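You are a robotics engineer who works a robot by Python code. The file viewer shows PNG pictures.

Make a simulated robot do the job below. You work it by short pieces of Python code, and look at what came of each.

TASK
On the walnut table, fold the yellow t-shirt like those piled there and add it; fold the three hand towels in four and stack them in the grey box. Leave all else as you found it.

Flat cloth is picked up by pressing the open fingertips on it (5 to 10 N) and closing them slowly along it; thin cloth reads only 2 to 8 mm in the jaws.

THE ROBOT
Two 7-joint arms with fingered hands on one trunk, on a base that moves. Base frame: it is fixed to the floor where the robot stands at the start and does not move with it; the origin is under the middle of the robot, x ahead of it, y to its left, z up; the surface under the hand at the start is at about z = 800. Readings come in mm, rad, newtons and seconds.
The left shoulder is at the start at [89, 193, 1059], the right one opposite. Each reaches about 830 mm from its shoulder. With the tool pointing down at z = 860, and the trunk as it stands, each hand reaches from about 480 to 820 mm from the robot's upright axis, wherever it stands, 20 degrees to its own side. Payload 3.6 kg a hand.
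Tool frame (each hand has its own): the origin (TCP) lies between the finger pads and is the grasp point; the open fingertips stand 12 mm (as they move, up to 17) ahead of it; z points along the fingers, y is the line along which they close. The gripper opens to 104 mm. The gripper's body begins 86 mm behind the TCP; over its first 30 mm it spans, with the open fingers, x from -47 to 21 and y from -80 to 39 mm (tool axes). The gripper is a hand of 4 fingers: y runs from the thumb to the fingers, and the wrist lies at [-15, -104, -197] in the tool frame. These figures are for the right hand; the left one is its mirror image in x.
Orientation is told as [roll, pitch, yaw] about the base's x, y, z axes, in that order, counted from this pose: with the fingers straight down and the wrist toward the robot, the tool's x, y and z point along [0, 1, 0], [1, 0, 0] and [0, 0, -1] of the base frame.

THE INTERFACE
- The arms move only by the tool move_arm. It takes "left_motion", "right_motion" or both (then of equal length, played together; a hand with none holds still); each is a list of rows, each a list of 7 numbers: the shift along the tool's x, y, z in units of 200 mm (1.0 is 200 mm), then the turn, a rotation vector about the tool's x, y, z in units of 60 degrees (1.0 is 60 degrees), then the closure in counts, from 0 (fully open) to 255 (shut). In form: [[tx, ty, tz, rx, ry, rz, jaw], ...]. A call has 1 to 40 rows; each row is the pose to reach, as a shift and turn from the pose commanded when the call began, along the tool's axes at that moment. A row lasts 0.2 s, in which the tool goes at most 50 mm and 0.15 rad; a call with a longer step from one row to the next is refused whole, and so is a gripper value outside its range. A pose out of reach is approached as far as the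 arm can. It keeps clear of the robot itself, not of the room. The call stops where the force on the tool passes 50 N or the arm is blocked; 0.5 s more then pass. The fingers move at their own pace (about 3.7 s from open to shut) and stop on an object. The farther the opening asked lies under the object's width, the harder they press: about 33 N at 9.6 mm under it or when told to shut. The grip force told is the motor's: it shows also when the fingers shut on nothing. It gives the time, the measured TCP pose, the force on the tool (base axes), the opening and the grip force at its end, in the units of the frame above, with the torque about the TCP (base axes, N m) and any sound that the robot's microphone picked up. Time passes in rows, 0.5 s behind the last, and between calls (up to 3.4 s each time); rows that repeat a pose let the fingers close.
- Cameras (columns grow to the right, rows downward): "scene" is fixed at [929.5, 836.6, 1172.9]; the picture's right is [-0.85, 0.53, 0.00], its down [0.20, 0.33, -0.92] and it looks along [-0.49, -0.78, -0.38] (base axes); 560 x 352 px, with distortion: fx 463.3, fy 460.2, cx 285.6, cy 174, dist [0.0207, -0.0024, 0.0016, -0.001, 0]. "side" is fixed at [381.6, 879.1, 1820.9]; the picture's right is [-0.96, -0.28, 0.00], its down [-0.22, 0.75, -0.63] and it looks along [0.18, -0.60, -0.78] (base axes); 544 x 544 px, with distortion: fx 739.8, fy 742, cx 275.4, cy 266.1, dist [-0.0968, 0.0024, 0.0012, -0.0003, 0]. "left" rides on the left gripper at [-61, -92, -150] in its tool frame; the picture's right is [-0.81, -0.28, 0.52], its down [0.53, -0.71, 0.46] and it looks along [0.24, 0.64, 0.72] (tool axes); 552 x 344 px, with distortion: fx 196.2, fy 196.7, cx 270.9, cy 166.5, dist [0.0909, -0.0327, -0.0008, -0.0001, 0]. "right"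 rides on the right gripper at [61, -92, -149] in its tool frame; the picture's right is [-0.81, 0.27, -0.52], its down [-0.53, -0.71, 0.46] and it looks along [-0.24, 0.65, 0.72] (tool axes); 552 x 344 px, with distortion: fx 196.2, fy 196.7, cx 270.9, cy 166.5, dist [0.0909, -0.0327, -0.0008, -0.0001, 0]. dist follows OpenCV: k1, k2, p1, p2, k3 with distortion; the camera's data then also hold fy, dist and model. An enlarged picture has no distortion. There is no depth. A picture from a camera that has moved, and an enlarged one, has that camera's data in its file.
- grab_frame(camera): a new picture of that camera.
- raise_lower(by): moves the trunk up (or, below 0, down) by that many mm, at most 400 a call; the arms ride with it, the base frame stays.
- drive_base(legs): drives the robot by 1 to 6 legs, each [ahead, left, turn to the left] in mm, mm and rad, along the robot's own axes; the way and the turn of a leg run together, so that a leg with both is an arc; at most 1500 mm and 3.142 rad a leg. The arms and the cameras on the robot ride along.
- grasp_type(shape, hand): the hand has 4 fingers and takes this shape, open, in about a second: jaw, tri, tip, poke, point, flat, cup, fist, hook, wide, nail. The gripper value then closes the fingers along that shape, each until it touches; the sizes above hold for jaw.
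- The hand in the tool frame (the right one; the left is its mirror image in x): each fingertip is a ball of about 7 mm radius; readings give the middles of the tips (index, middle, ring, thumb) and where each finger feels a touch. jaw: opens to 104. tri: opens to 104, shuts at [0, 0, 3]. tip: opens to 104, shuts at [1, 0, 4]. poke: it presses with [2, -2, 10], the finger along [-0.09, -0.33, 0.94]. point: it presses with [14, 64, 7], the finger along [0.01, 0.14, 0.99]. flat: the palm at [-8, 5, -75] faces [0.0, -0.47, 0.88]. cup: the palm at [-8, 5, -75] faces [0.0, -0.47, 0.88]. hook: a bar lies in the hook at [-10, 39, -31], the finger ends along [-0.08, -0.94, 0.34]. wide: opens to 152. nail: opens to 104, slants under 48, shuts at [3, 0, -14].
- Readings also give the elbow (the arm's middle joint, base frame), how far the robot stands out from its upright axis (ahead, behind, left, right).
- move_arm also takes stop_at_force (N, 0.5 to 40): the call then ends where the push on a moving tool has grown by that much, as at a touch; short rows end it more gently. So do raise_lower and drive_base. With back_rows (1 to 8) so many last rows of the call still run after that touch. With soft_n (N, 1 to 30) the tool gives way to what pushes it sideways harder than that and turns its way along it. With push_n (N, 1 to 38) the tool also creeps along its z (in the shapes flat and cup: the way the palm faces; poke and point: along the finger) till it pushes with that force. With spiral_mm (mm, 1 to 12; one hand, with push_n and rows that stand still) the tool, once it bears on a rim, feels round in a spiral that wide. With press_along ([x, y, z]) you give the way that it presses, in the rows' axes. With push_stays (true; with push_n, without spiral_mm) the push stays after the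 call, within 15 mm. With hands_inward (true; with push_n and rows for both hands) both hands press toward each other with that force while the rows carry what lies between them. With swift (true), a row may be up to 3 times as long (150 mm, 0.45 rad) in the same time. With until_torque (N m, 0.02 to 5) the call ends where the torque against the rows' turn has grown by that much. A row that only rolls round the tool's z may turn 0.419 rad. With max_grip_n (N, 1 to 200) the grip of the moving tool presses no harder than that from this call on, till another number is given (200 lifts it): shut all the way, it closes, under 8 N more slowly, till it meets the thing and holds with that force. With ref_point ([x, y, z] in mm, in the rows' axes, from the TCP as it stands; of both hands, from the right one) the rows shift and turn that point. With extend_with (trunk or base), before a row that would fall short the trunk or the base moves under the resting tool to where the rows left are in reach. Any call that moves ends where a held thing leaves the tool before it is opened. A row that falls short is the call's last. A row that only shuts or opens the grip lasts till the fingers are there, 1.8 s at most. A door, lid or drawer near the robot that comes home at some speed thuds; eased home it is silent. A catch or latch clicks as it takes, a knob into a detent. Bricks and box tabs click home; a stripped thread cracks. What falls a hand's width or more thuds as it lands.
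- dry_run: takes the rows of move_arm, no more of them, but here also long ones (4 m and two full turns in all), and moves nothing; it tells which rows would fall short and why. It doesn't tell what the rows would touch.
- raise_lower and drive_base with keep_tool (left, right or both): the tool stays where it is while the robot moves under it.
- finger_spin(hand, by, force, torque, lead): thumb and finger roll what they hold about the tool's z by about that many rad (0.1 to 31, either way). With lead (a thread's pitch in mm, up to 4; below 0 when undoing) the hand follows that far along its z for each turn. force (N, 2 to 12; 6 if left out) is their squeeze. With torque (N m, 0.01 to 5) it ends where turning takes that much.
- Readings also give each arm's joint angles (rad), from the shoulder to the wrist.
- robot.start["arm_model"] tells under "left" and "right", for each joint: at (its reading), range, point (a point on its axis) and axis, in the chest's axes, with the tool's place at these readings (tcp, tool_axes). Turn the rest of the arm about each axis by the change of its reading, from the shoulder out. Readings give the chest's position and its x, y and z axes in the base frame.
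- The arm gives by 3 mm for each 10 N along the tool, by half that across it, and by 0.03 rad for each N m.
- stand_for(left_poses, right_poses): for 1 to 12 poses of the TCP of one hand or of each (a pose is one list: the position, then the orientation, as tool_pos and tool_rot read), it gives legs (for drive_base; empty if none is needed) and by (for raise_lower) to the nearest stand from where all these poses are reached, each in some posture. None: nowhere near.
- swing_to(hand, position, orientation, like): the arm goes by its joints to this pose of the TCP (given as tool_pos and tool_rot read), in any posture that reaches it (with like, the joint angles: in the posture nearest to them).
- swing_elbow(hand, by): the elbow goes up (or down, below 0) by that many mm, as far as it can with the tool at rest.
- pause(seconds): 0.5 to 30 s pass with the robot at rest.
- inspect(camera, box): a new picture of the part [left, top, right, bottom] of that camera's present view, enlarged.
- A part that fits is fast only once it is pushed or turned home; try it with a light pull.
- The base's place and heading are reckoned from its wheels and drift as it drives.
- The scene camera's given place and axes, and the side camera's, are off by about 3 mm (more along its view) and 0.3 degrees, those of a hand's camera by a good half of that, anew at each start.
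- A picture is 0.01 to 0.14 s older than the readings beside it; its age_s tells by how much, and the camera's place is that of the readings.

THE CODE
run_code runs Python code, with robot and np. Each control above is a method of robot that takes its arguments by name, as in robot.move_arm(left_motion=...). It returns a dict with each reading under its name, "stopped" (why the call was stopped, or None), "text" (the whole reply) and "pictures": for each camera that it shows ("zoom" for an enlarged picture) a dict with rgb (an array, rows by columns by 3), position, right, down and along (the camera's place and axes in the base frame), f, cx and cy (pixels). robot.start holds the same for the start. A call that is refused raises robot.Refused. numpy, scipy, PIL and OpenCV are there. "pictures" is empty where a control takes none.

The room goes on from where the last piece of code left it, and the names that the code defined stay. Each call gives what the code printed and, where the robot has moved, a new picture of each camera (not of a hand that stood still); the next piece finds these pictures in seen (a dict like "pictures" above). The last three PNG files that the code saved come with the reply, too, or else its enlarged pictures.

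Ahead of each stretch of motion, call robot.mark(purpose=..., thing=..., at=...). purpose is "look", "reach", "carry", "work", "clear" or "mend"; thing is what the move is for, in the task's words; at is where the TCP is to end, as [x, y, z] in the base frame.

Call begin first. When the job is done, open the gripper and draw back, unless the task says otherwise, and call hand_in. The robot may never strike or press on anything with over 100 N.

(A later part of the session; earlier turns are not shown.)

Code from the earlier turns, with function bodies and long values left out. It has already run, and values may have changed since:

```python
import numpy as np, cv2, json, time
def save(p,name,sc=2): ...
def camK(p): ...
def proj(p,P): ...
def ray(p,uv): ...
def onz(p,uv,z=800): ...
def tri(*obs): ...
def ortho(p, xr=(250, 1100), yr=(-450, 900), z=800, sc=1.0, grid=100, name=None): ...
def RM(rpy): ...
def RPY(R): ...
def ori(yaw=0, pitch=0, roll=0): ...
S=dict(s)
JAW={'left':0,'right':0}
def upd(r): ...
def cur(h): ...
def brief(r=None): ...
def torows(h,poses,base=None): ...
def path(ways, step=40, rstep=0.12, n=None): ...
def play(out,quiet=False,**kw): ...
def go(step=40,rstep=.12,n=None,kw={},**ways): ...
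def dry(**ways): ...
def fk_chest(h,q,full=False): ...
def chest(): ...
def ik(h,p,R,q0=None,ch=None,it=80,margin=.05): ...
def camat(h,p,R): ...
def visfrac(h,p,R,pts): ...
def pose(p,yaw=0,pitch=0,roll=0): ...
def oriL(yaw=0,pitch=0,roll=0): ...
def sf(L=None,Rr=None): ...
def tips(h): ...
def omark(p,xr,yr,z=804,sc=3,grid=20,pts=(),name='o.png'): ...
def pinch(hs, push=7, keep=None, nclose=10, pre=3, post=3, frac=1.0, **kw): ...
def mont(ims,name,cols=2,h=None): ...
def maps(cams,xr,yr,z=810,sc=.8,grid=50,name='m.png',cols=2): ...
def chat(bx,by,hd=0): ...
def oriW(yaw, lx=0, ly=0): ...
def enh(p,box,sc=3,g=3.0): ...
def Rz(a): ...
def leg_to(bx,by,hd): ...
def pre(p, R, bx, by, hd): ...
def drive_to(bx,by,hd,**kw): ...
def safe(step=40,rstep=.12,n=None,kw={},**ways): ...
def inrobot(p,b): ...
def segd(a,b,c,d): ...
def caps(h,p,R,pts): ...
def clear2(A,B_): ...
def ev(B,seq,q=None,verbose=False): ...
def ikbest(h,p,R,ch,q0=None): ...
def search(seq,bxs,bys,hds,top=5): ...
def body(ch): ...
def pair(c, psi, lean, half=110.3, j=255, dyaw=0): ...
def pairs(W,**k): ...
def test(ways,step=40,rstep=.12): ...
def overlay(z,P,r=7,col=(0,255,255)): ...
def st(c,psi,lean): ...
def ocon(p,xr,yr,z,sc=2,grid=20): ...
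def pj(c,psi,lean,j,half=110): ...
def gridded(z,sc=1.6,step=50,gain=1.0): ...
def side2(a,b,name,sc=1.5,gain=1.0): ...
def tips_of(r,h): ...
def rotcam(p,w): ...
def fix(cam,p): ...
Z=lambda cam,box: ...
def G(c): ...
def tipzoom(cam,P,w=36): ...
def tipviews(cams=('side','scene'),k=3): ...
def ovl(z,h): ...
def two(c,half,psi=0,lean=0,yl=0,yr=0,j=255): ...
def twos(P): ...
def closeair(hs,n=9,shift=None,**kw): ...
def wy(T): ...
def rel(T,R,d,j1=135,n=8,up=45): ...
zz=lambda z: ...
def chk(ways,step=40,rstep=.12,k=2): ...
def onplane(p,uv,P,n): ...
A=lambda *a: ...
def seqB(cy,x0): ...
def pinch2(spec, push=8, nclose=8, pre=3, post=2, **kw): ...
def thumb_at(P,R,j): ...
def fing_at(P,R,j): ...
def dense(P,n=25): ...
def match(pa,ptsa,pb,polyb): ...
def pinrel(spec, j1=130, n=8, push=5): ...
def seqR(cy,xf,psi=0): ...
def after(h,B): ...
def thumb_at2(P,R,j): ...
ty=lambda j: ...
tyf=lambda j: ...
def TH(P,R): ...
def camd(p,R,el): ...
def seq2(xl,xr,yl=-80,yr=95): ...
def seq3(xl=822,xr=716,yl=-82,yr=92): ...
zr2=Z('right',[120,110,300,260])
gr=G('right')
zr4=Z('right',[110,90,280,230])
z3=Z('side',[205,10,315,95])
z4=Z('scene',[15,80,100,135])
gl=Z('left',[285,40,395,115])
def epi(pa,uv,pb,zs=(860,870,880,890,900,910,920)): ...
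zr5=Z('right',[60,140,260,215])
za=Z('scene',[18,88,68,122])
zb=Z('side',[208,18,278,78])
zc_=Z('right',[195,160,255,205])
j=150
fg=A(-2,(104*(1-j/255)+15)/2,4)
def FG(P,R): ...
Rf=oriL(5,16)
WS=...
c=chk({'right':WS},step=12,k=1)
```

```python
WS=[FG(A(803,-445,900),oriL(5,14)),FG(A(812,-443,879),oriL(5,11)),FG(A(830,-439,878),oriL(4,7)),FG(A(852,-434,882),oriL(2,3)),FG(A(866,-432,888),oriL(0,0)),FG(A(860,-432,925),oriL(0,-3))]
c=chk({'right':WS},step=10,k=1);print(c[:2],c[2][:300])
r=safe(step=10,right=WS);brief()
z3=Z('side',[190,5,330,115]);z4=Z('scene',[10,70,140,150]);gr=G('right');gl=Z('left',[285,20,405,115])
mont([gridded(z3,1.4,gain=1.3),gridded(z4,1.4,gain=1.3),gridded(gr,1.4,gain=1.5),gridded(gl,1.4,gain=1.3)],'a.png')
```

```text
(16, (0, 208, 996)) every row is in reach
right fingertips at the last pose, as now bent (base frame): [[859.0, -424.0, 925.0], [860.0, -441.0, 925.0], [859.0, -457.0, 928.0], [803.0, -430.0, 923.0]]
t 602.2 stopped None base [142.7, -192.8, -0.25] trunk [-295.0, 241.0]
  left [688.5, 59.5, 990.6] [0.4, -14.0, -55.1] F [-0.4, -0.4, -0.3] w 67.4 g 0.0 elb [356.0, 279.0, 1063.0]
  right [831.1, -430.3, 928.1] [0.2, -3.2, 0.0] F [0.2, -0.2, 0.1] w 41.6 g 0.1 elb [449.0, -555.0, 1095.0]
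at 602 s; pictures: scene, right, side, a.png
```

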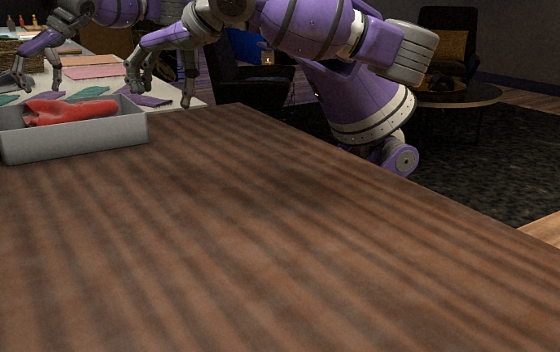

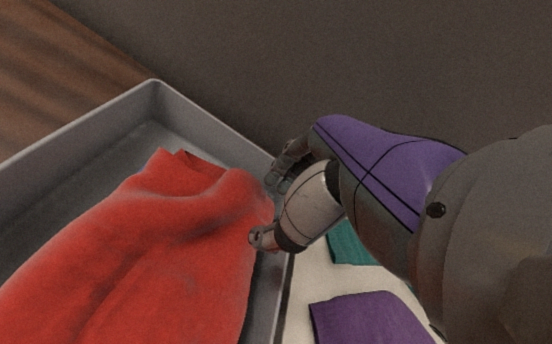

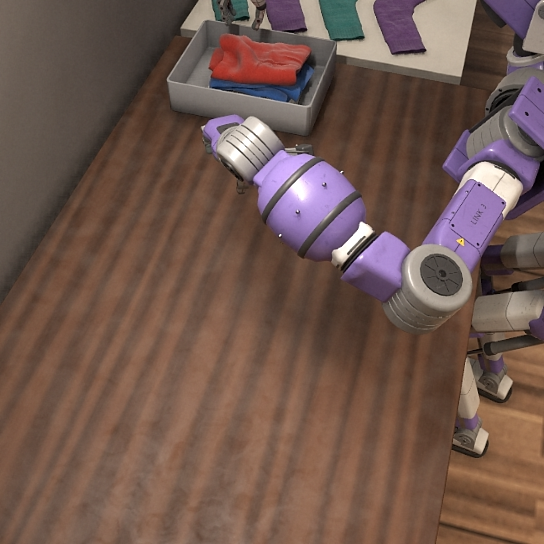

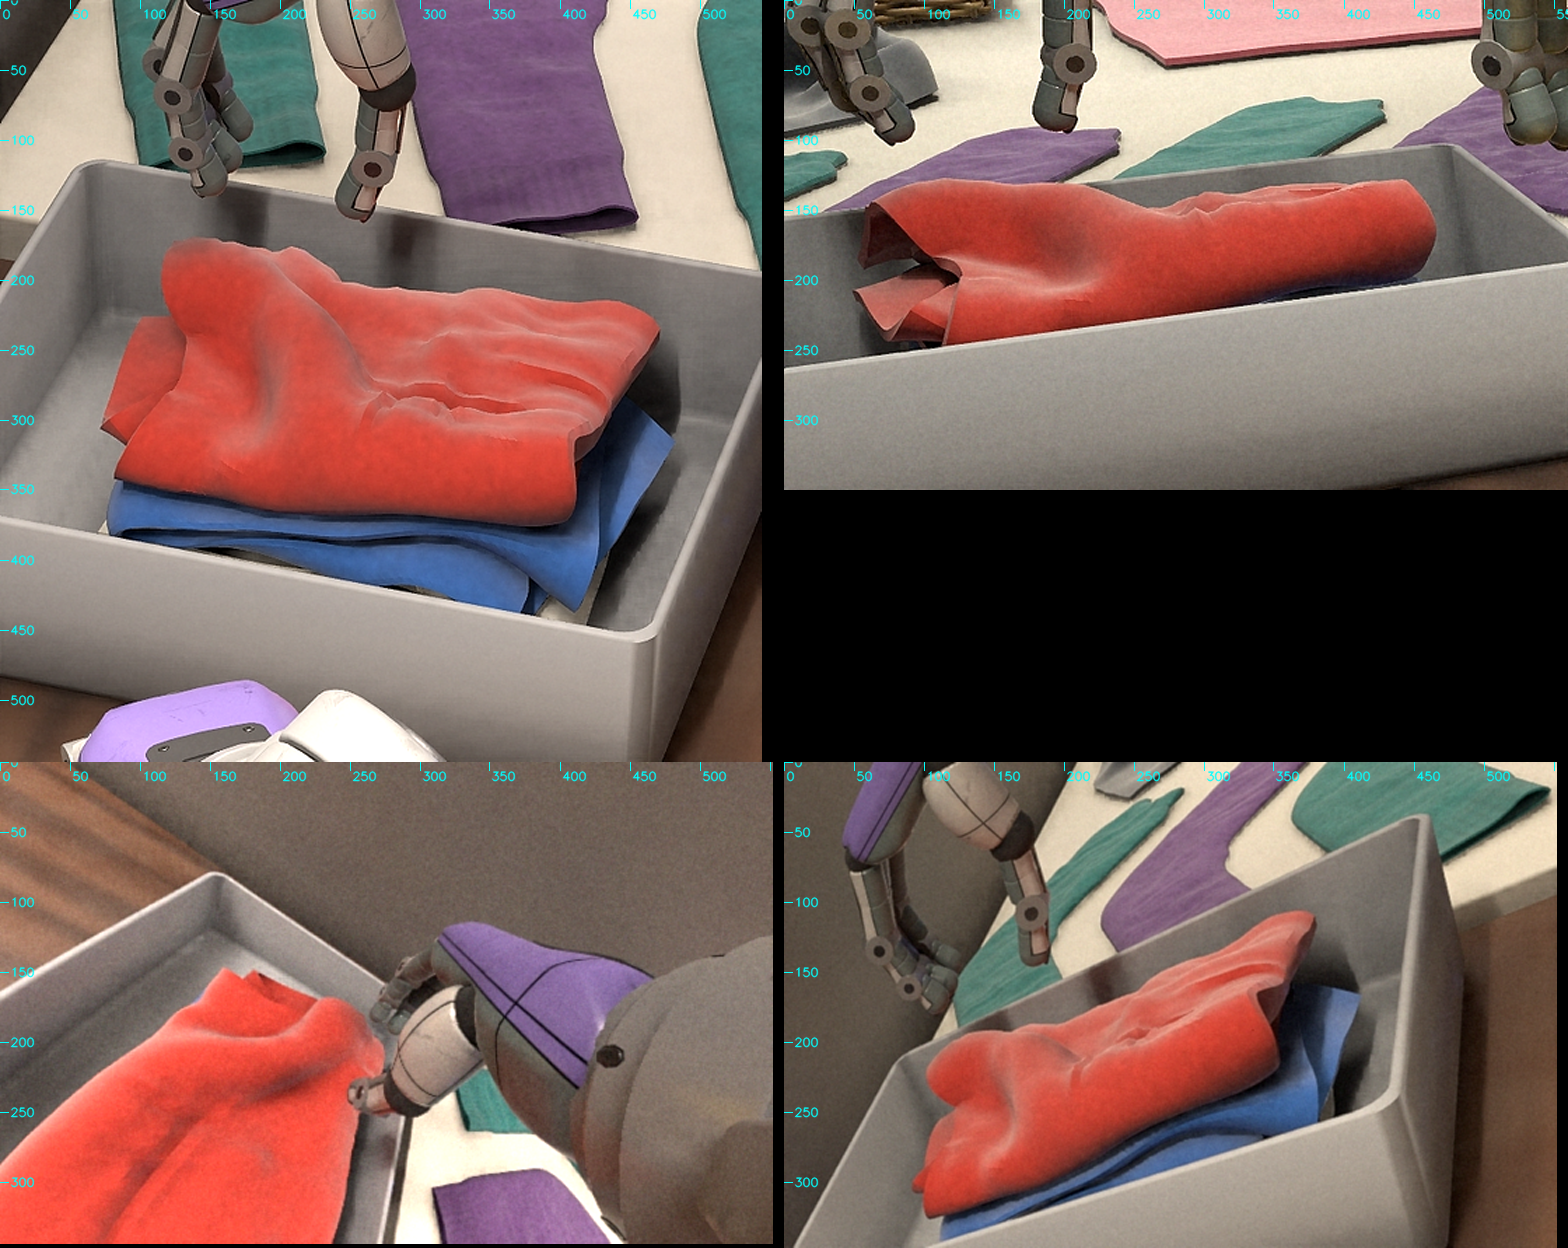

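```python
z3=Z('side',[195,15,325,110]);z4=Z('scene',[12,82,128,138])
side2(z3,z4,'a.png',sc=1.6,gain=1.4)
maps([z3,G('right')],(630,960),(-510,-240),z=875,sc=2.2)
```

```text
at 602 s; pictures: a.png, m.png
```

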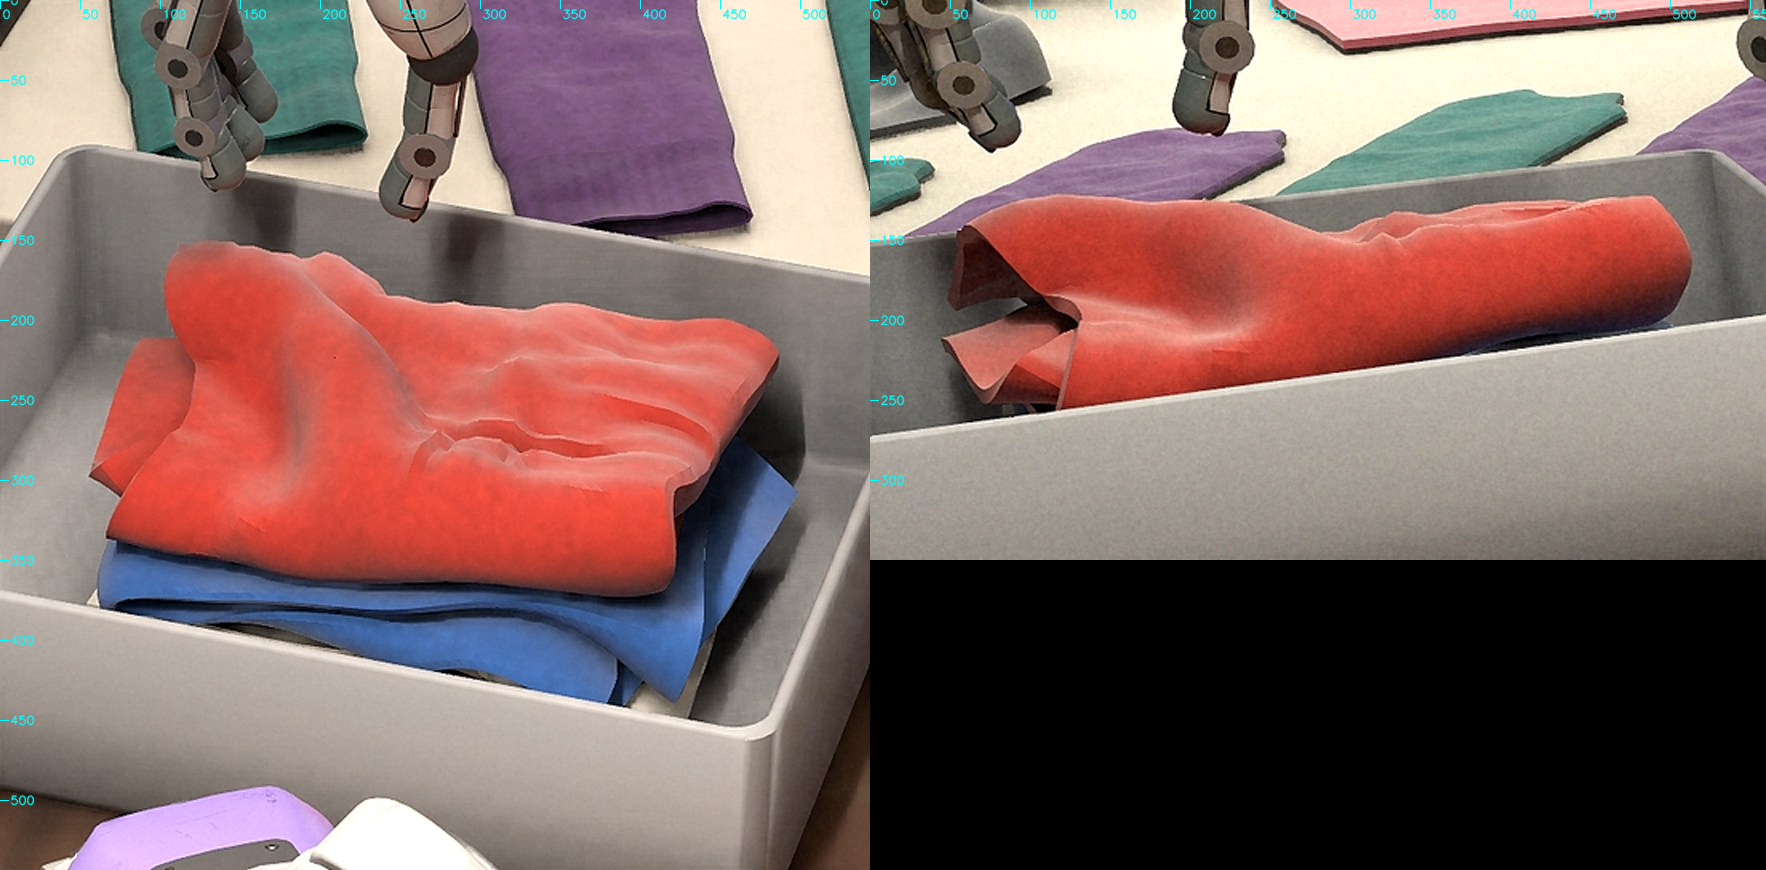

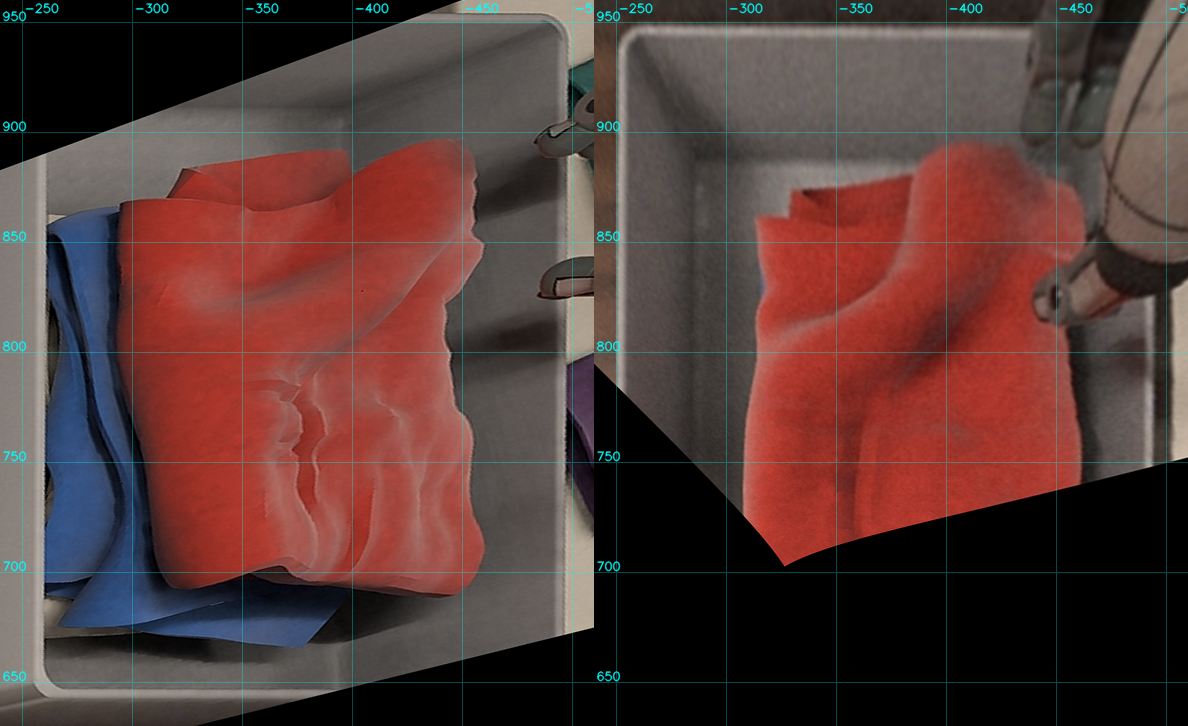

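```python
print(brief())
a=robot.inspect(camera="side",box=[190,5,330,115])
b=robot.inspect(camera="scene",box=[10,70,140,150])
c=robot.grab_frame(camera="right")
from PIL import Image
Image.fromarray(a['pictures']['zoom']['rgb']).save('s1.png')
Image.fromarray(b['pictures']['zoom']['rgb']).save('s2.png')
Image.fromarray(c['pictures']['right']['rgb']).resize((1104,688)).save('s3.png')
```

```text
t 602.2 stopped None base [142.7, -192.8, -0.25] trunk [-295.0, 241.0]
  left [688.5, 59.5, 990.6] [0.4, -14.0, -55.1] F [-0.4, -0.4, -0.3] w 67.4 g 0.0 elb [356.0, 279.0, 1063.0]
  right [831.1, -430.3, 928.1] [0.2, -3.2, 0.0] F [0.2, -0.2, 0.1] w 41.6 g 0.1 elb [449.0, -555.0, 1095.0]
None
at 602 s; pictures: s1.png, s2.png, s3.png
```

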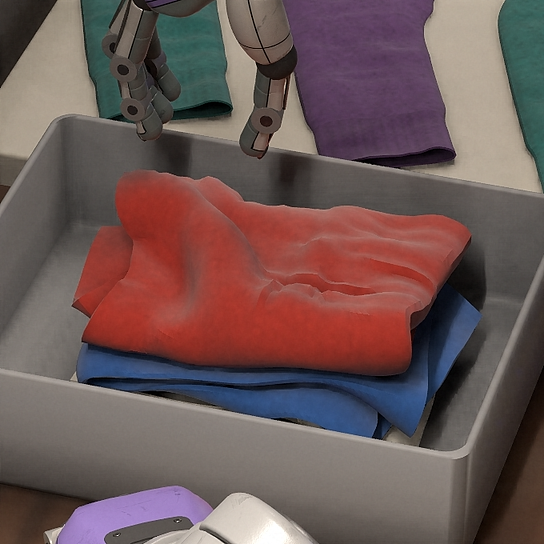

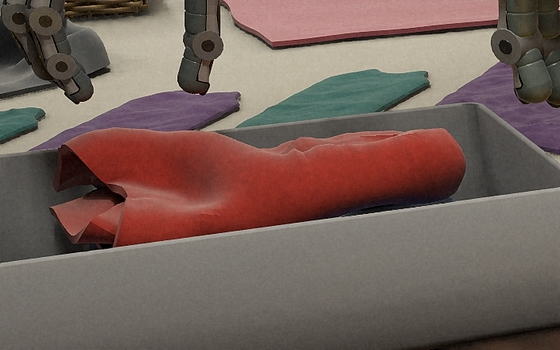

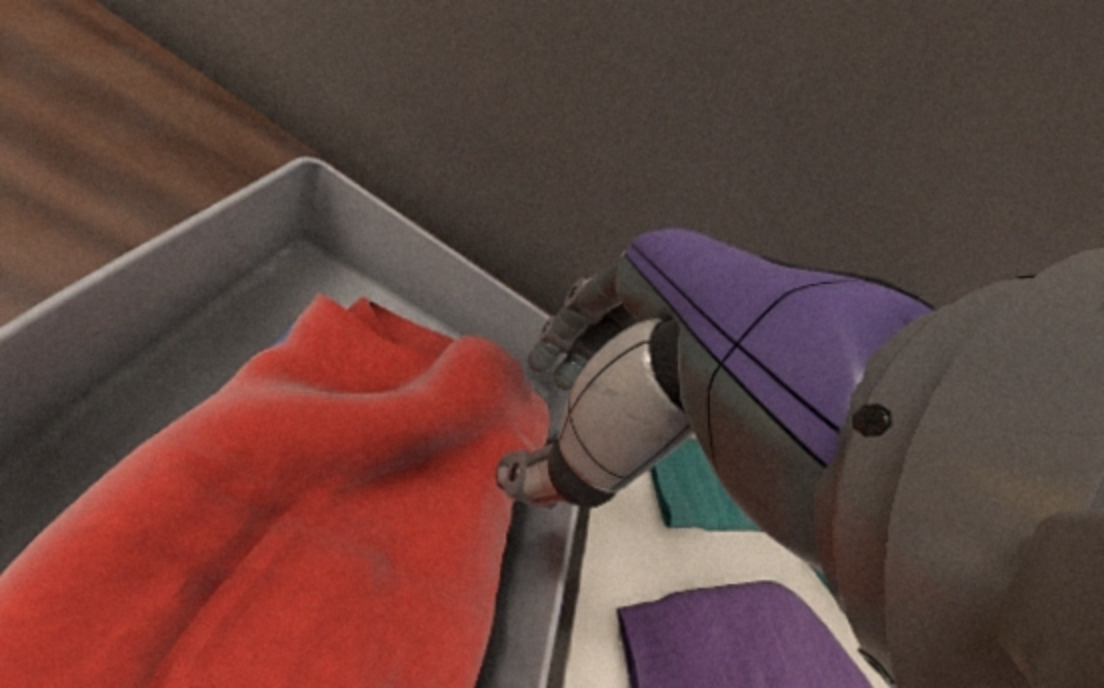

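```python
print(j,fg,JAW)
print(tips('right'))
R=oriL(0,-3)
for P in [(858,-412,872),(830,-385,872),(775,-345,872),(725,-345,872)]:
    print(P,FG(P,R)[0].round(0))
print(robot.inspect(camera="scene",box=[15,90,75,135])['text'][:100])
```

```text
150 [-2.         28.91176471  4.        ] {'left': np.float64(90.0), 'right': np.float64(150.0)}
[[ 858.89641691 -424.38712657  925.36922448]
 [ 858.64911075 -440.78975277  926.20749266]
 [ 858.7893149  -458.59837265  929.06640862]
 [ 803.3566979  -430.98859687  922.73669662]]
(858, -412, 872) [ 829. -410.  874.]
(830, -385, 872) [ 801. -383.  874.]
(775, -345, 872) [ 746. -343.  874.]
(725, -345, 872) [ 696. -343.  874.]
7.77 times; it has an f, cx and cy of its own
at 602 s; pictures: 1235_zoom.png
```

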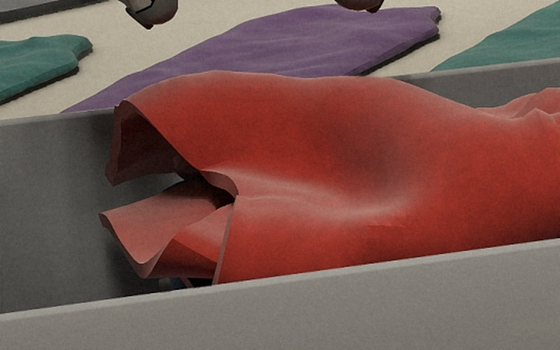

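```python
R=oriL(-15,-3)
w=[FG((852,-400,918),R),FG((852,-400,895),R),FG((852,-400,868),R)]
print(chk({'right':w})[2][:300])
robot.mark(purpose="work",thing="red hand towel",at=[float(v) for v in w[-1][0]])
try:
    safe(step=14,right=w)
except RuntimeError as e:
    print('alt',str(e)[:200])
    R=oriL(0,-3)
    w=[FG((852,-400,918),R),FG((852,-400,895),R),FG((852,-400,868),R)]
    safe(step=14,right=w)
brief()
a=robot.inspect(camera="side",box=[190,5,330,115])
b=robot.inspect(camera="scene",box=[10,70,140,150])
```

```text
every row is in reach
right fingertips at the last pose, as now bent (base frame): [[853.0, -391.0, 868.0], [849.0, -408.0, 868.0], [845.0, -423.0, 871.0], [797.0, -383.0, 866.0]]
t 604.1 stopped None base [142.7, -192.8, -0.25] trunk [-295.0, 241.0]
  left [688.2, 59.5, 990.9] [0.4, -14.0, -55.1] F [-0.6, -0.2, -0.1] w 67.4 g 0.1 elb [356.0, 279.0, 1062.0]
  right [823.9, -390.2, 871.2] [0.1, -3.1, -14.7] F [-0.2, 0.2, 2.8] w 42.1 g 0.0 elb [464.0, -529.0, 1077.0]
at 604 s; pictures: scene, right, side, 1239_zoom.png, 1240_zoom.png
```

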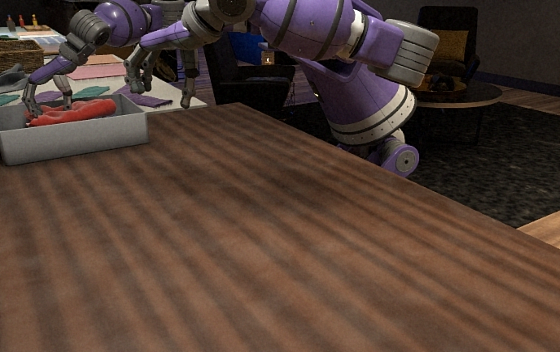

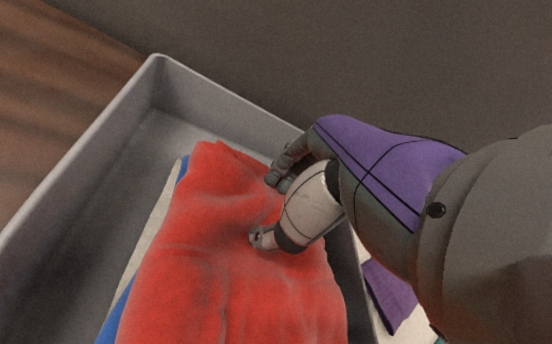

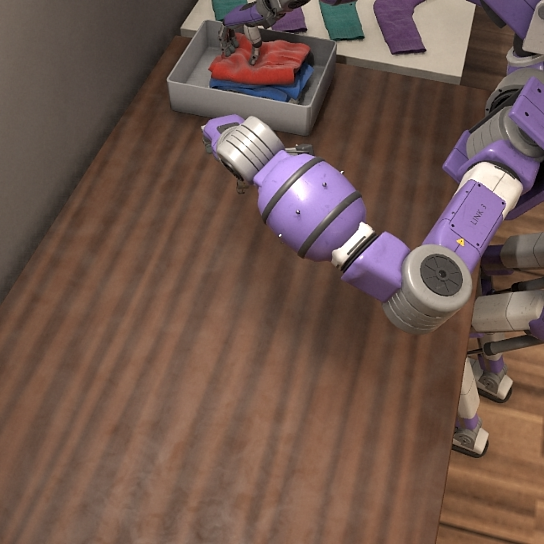

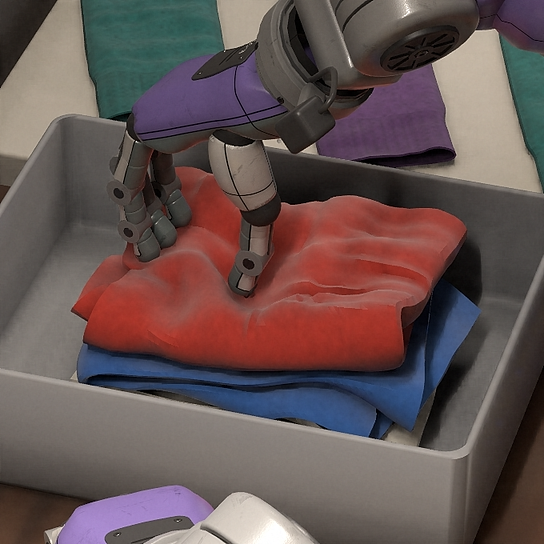

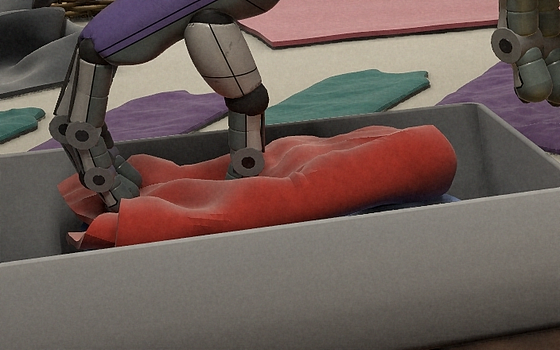

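```python
R0=oriL(-15,-3);R=oriL(0,0)
w=[FG((852,-400,905),R0),FG((835,-385,925),oriL(-8,-2)),FG((785,-342,920),R)]
robot.mark(purpose="reach",thing="red hand towel",at=[float(v) for v in w[-1][0]])
safe(step=22,right=w)
brief()
a=robot.inspect(camera="side",box=[190,5,330,115])
b=robot.inspect(camera="scene",box=[10,70,140,150])
```

```text
t 606.3 stopped None base [142.7, -192.8, -0.25] trunk [-295.0, 241.0]
  left [688.5, 59.4, 990.3] [0.4, -13.9, -55.1] F [0.0, -0.3, 0.0] w 67.4 g 0.1 elb [356.0, 279.0, 1063.0]
  right [748.4, -351.8, 925.6] [-0.2, 0.4, -0.1] F [0.3, 0.2, -0.2] w 42.3 g 0.0 elb [438.0, -568.0, 1114.0]
at 606 s; pictures: scene, right, side, 1244_zoom.png, 1245_zoom.png
```

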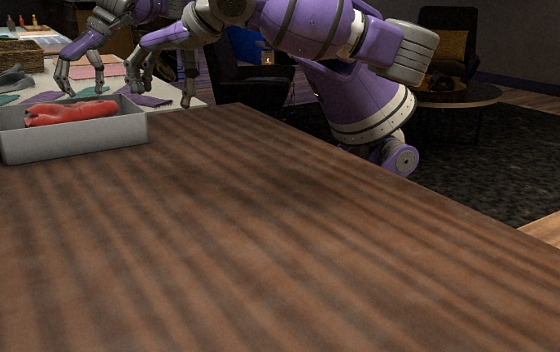

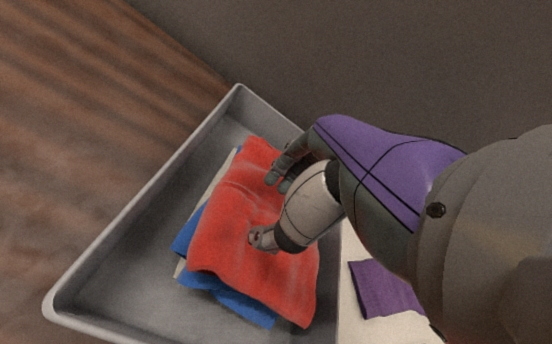

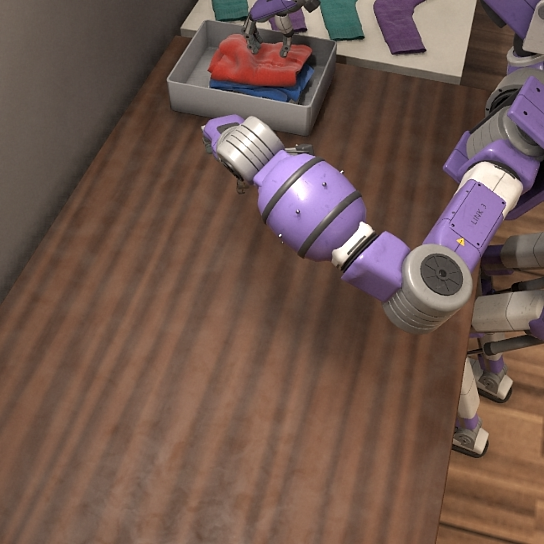

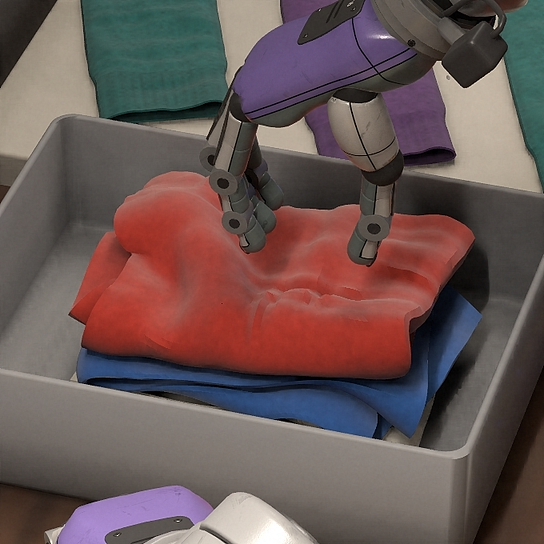

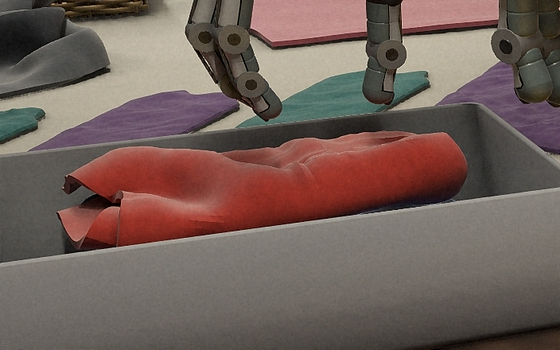

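```python
a=robot.inspect(camera="scene",box=[18,98,62,132])
b=robot.inspect(camera="side",box=[200,28,265,90])
c=robot.inspect(camera="right",box=[160,120,340,340])
```

```text
at 606 s; pictures: 1247_zoom.png, 1248_zoom.png, 1249_zoom.png
```

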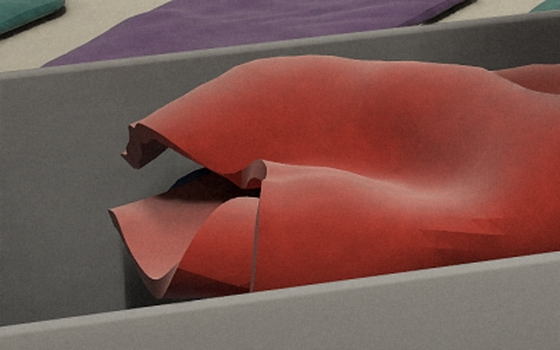

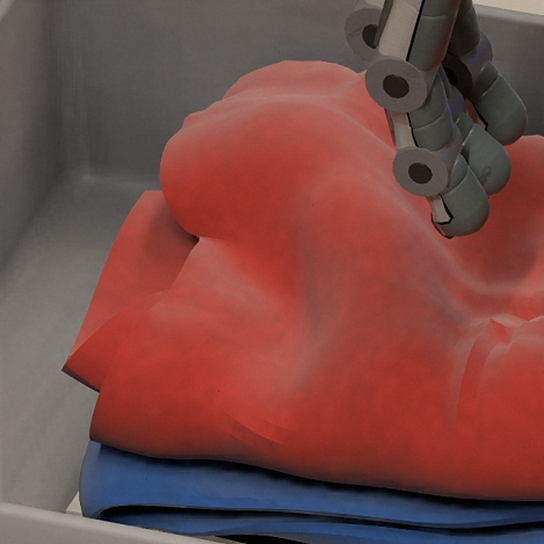

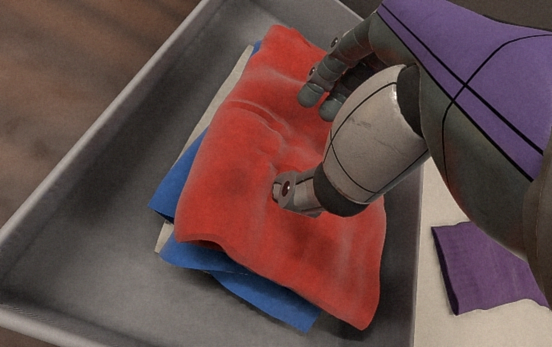

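```python
R=oriL(0,0)
w=[FG((783,-338,900),R),FG((783,-338,864),R)]
robot.mark(purpose="work",thing="red hand towel",at=[float(v) for v in w[-1][0]])
safe(step=14,right=w)
brief()
a=robot.inspect(camera="side",box=[190,5,330,115])
b=robot.inspect(camera="scene",box=[10,70,140,150])
```

```text
t 608.0 stopped None base [142.7, -192.8, -0.25] trunk [-295.0, 241.0]
  left [688.2, 59.6, 990.8] [0.4, -14.0, -55.1] F [-0.1, -0.2, -0.3] w 67.4 g 0.0 elb [356.0, 279.0, 1063.0]
  right [746.1, -326.2, 869.1] [0.2, -0.1, -0.1] F [-0.1, 0.7, 3.9] w 42.3 g 0.1 elb [449.0, -557.0, 1083.0]
at 608 s; pictures: scene, right, side, 1252_zoom.png, 1253_zoom.png
```

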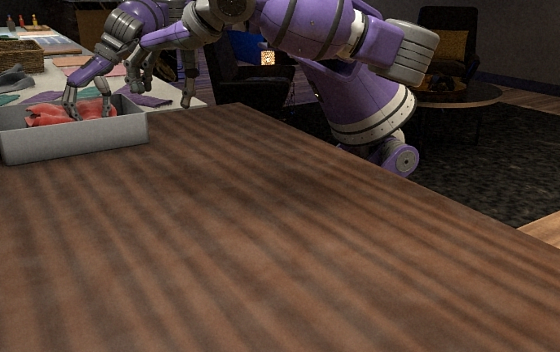

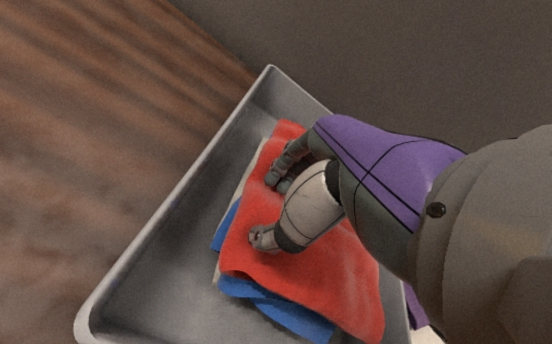

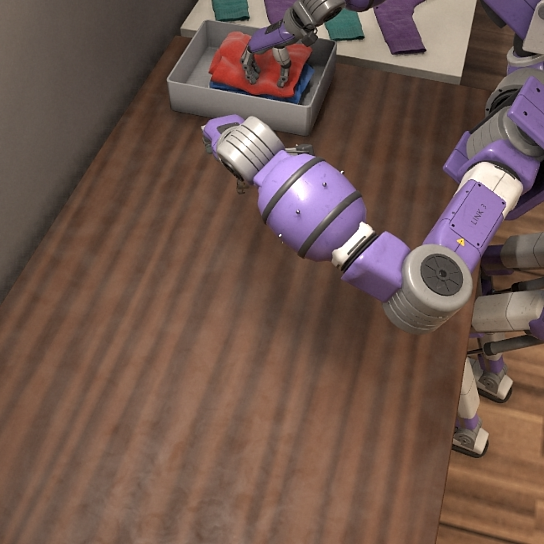

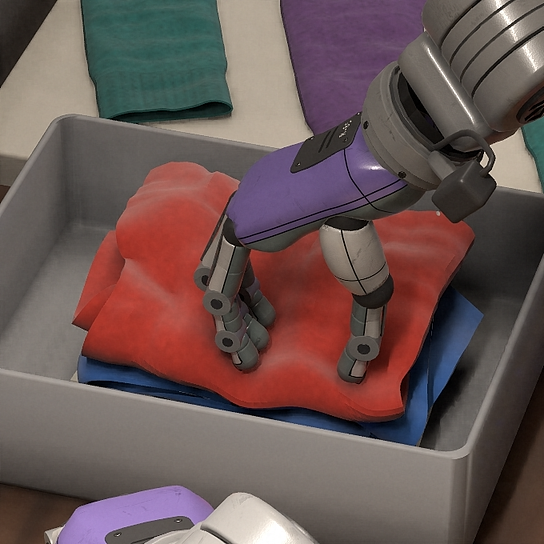

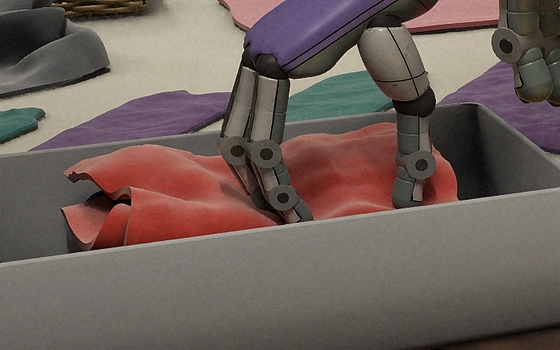

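```python
pr,Rr=cur('right')[:2];pl,Rl=cur('left')[:2]
print(pr,pl)
wr=[(pr+[0,0,35],Rr,150),(pr+[-5,0,80],Rr,130),((660,-335,1020),oriL(-5,-5),40),((600,-345,1040),oriL(-10,-8),0)]
wl=[(pl+[-5,2,5],Rl,80),(pl+[-15,8,15],Rl,60),((630,95,1035),oriL(-55,-14),20),((600,110,1045),oriL(-55,-14),0)]
print(chk({'left':wl,'right':wr},step=30))
```

```text
[ 746.1 -326.2  869.1] [688.2  59.6 990.8]
(10, (0, -9, 974), 'every row is in reach\nleft fingertips at the last pose, as now bent (base frame): [[613.0, 49.0, 1059.0], [626.0, 59.0, 1059.0], [641.0, 69.0, 1062.0], [572.0, 117.0, 1041.0]]\nright fingertips at the last pose, as now bent (base frame): [[648.0, -382.0, 1045.0], [645.0, -399.0, 1044.0], [642.0, -415.0, 1047.0], [591.0, -378.0, 1038.0]]')
at 608 s; pictures: scene, side
```

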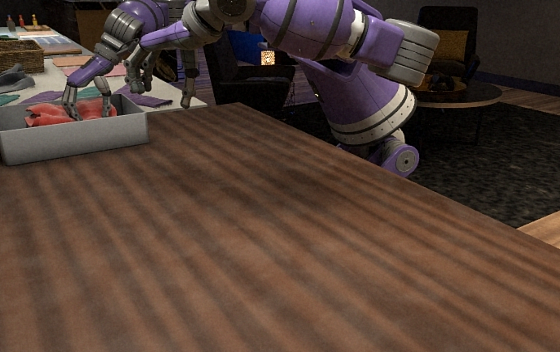

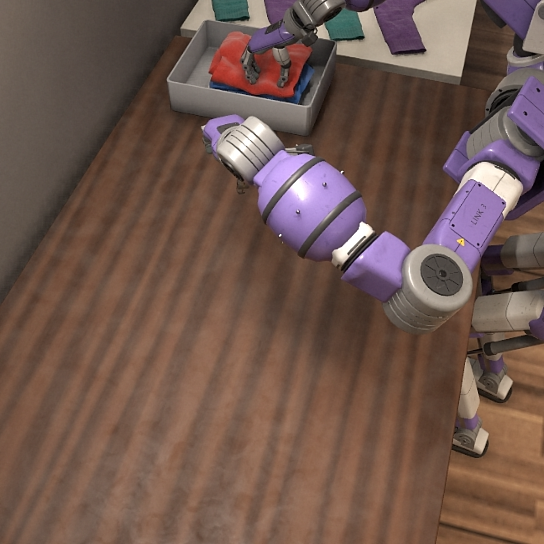

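```python
print(S['left_joint angles'],S['right_joint angles'])
print(chk({'right':wr},step=30)[:2],chk({'left':wl},step=30)[:2])
wr2=[(pr+[0,0,35],Rr,150),(pr+[-5,0,80],Rr,130),((690,-350,1000),oriL(-5,-6),40),((650,-365,1025),oriL(-10,-12),0)]
wl2=[(pl+[-2,1,3],Rl,80),(pl+[-8,4,8],Rl,60),((665,72,1010),oriL(-55,-16),20),((650,80,1020),oriL(-55,-18),0)]
print(chk({'right':wr2},step=30)[:2],chk({'left':wl2},step=30)[:2])
```

```text
[2.651, 1.663, -1.719, 1.84, -1.084, 1.121, 2.588] [2.236, 0.377, -1.658, 1.574, 1.068, -1.152, 1.084]
(10, (0, -9, 1003)) (5, (0, 186, 974))
(8, (0, 40, 1003)) (2, (0, 186, 986))
at 608 s; pictures: scene, side
```

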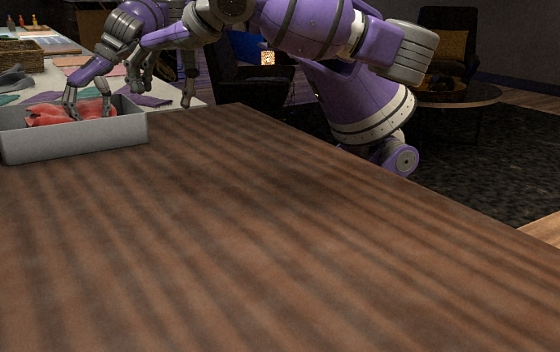

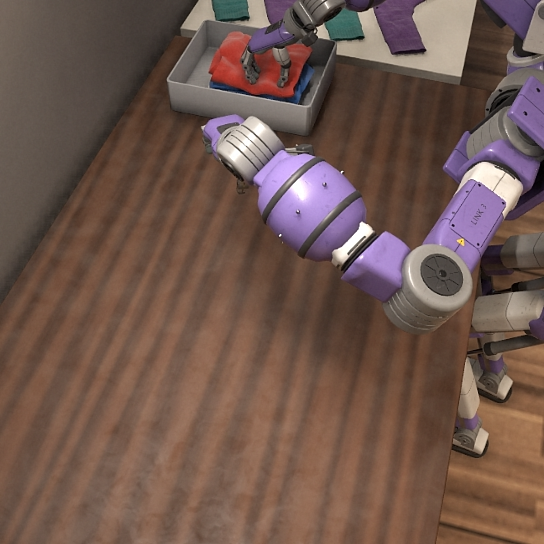

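```python
robot.mark(purpose="clear",thing="red hand towel",at=[650.,-365.,1025.])
safe(step=24,left=wl2,right=wr2)
brief()
a=robot.inspect(camera="side",box=[190,5,330,115])
b=robot.inspect(camera="scene",box=[10,70,140,150])
```

```text
t 611.3 stopped None base [142.7, -192.9, -0.25] trunk [-295.0, 241.0]
  left [648.1, 69.2, 1024.1] [1.0, -17.7, -55.1] F [-0.3, 0.0, -0.2] w 93.6 g 0.0 elb [319.0, 286.0, 1052.0]
  right [671.7, -389.4, 1027.0] [2.6, -11.8, -10.2] F [0.1, 0.0, 0.2] w 102.8 g 0.1 elb [372.0, -628.0, 1154.0]
at 612 s; pictures: scene, right, left, side, 1264_zoom.png, 1265_zoom.png
```

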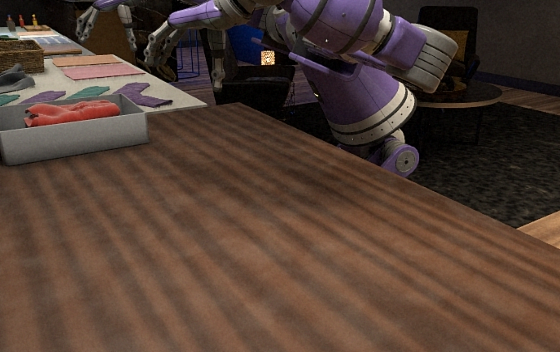

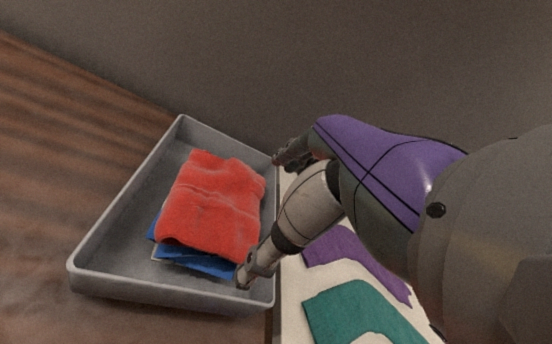

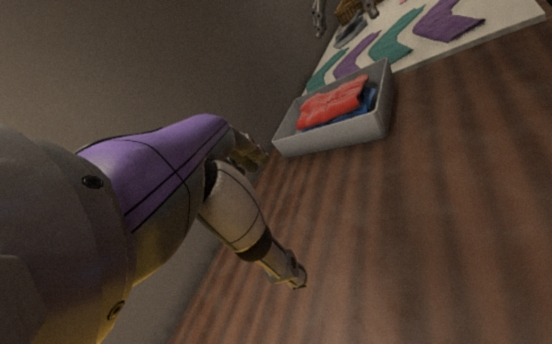

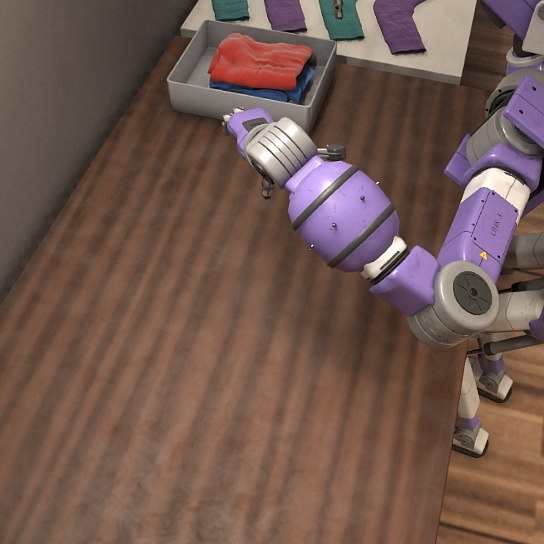

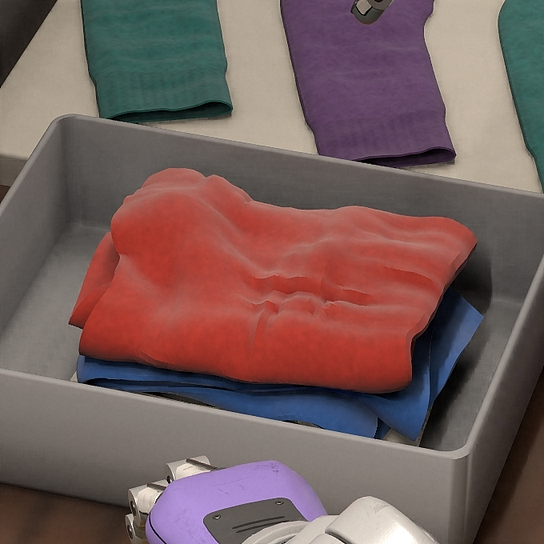

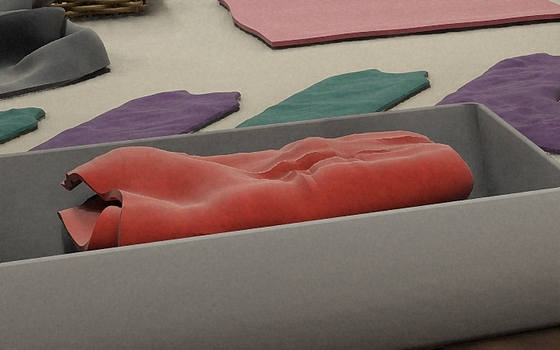

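```python
c=robot.inspect(camera="right",box=[60,100,300,330])
d=robot.inspect(camera="left",box=[260,40,410,170])
e=robot.inspect(camera="side",box=[160,0,490,150])
```

```text
at 615 s; pictures: 1267_zoom.png, 1268_zoom.png, 1269_zoom.png
```

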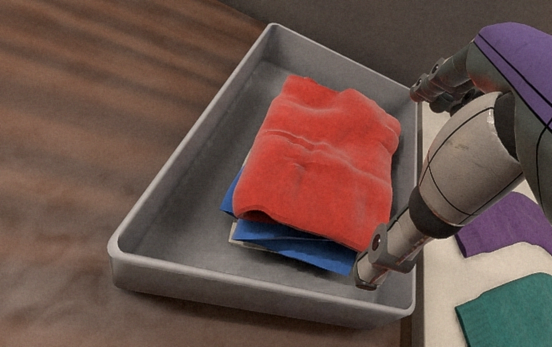

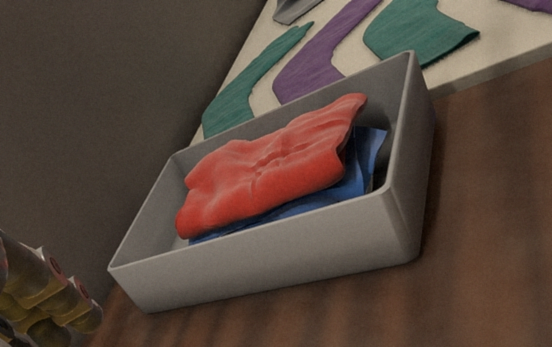

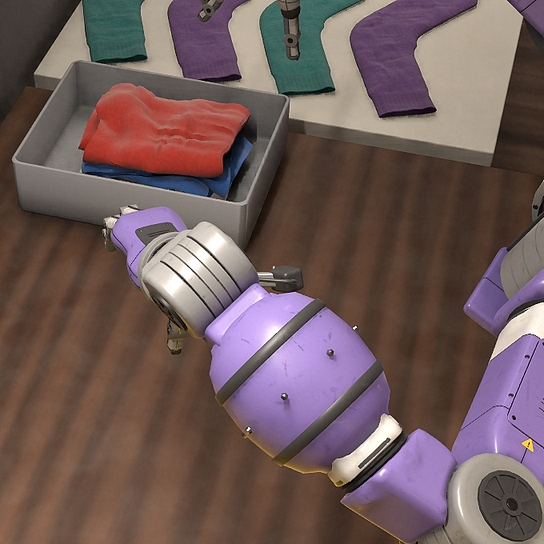

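Request:
hand_in()

```text
Handed in.
```

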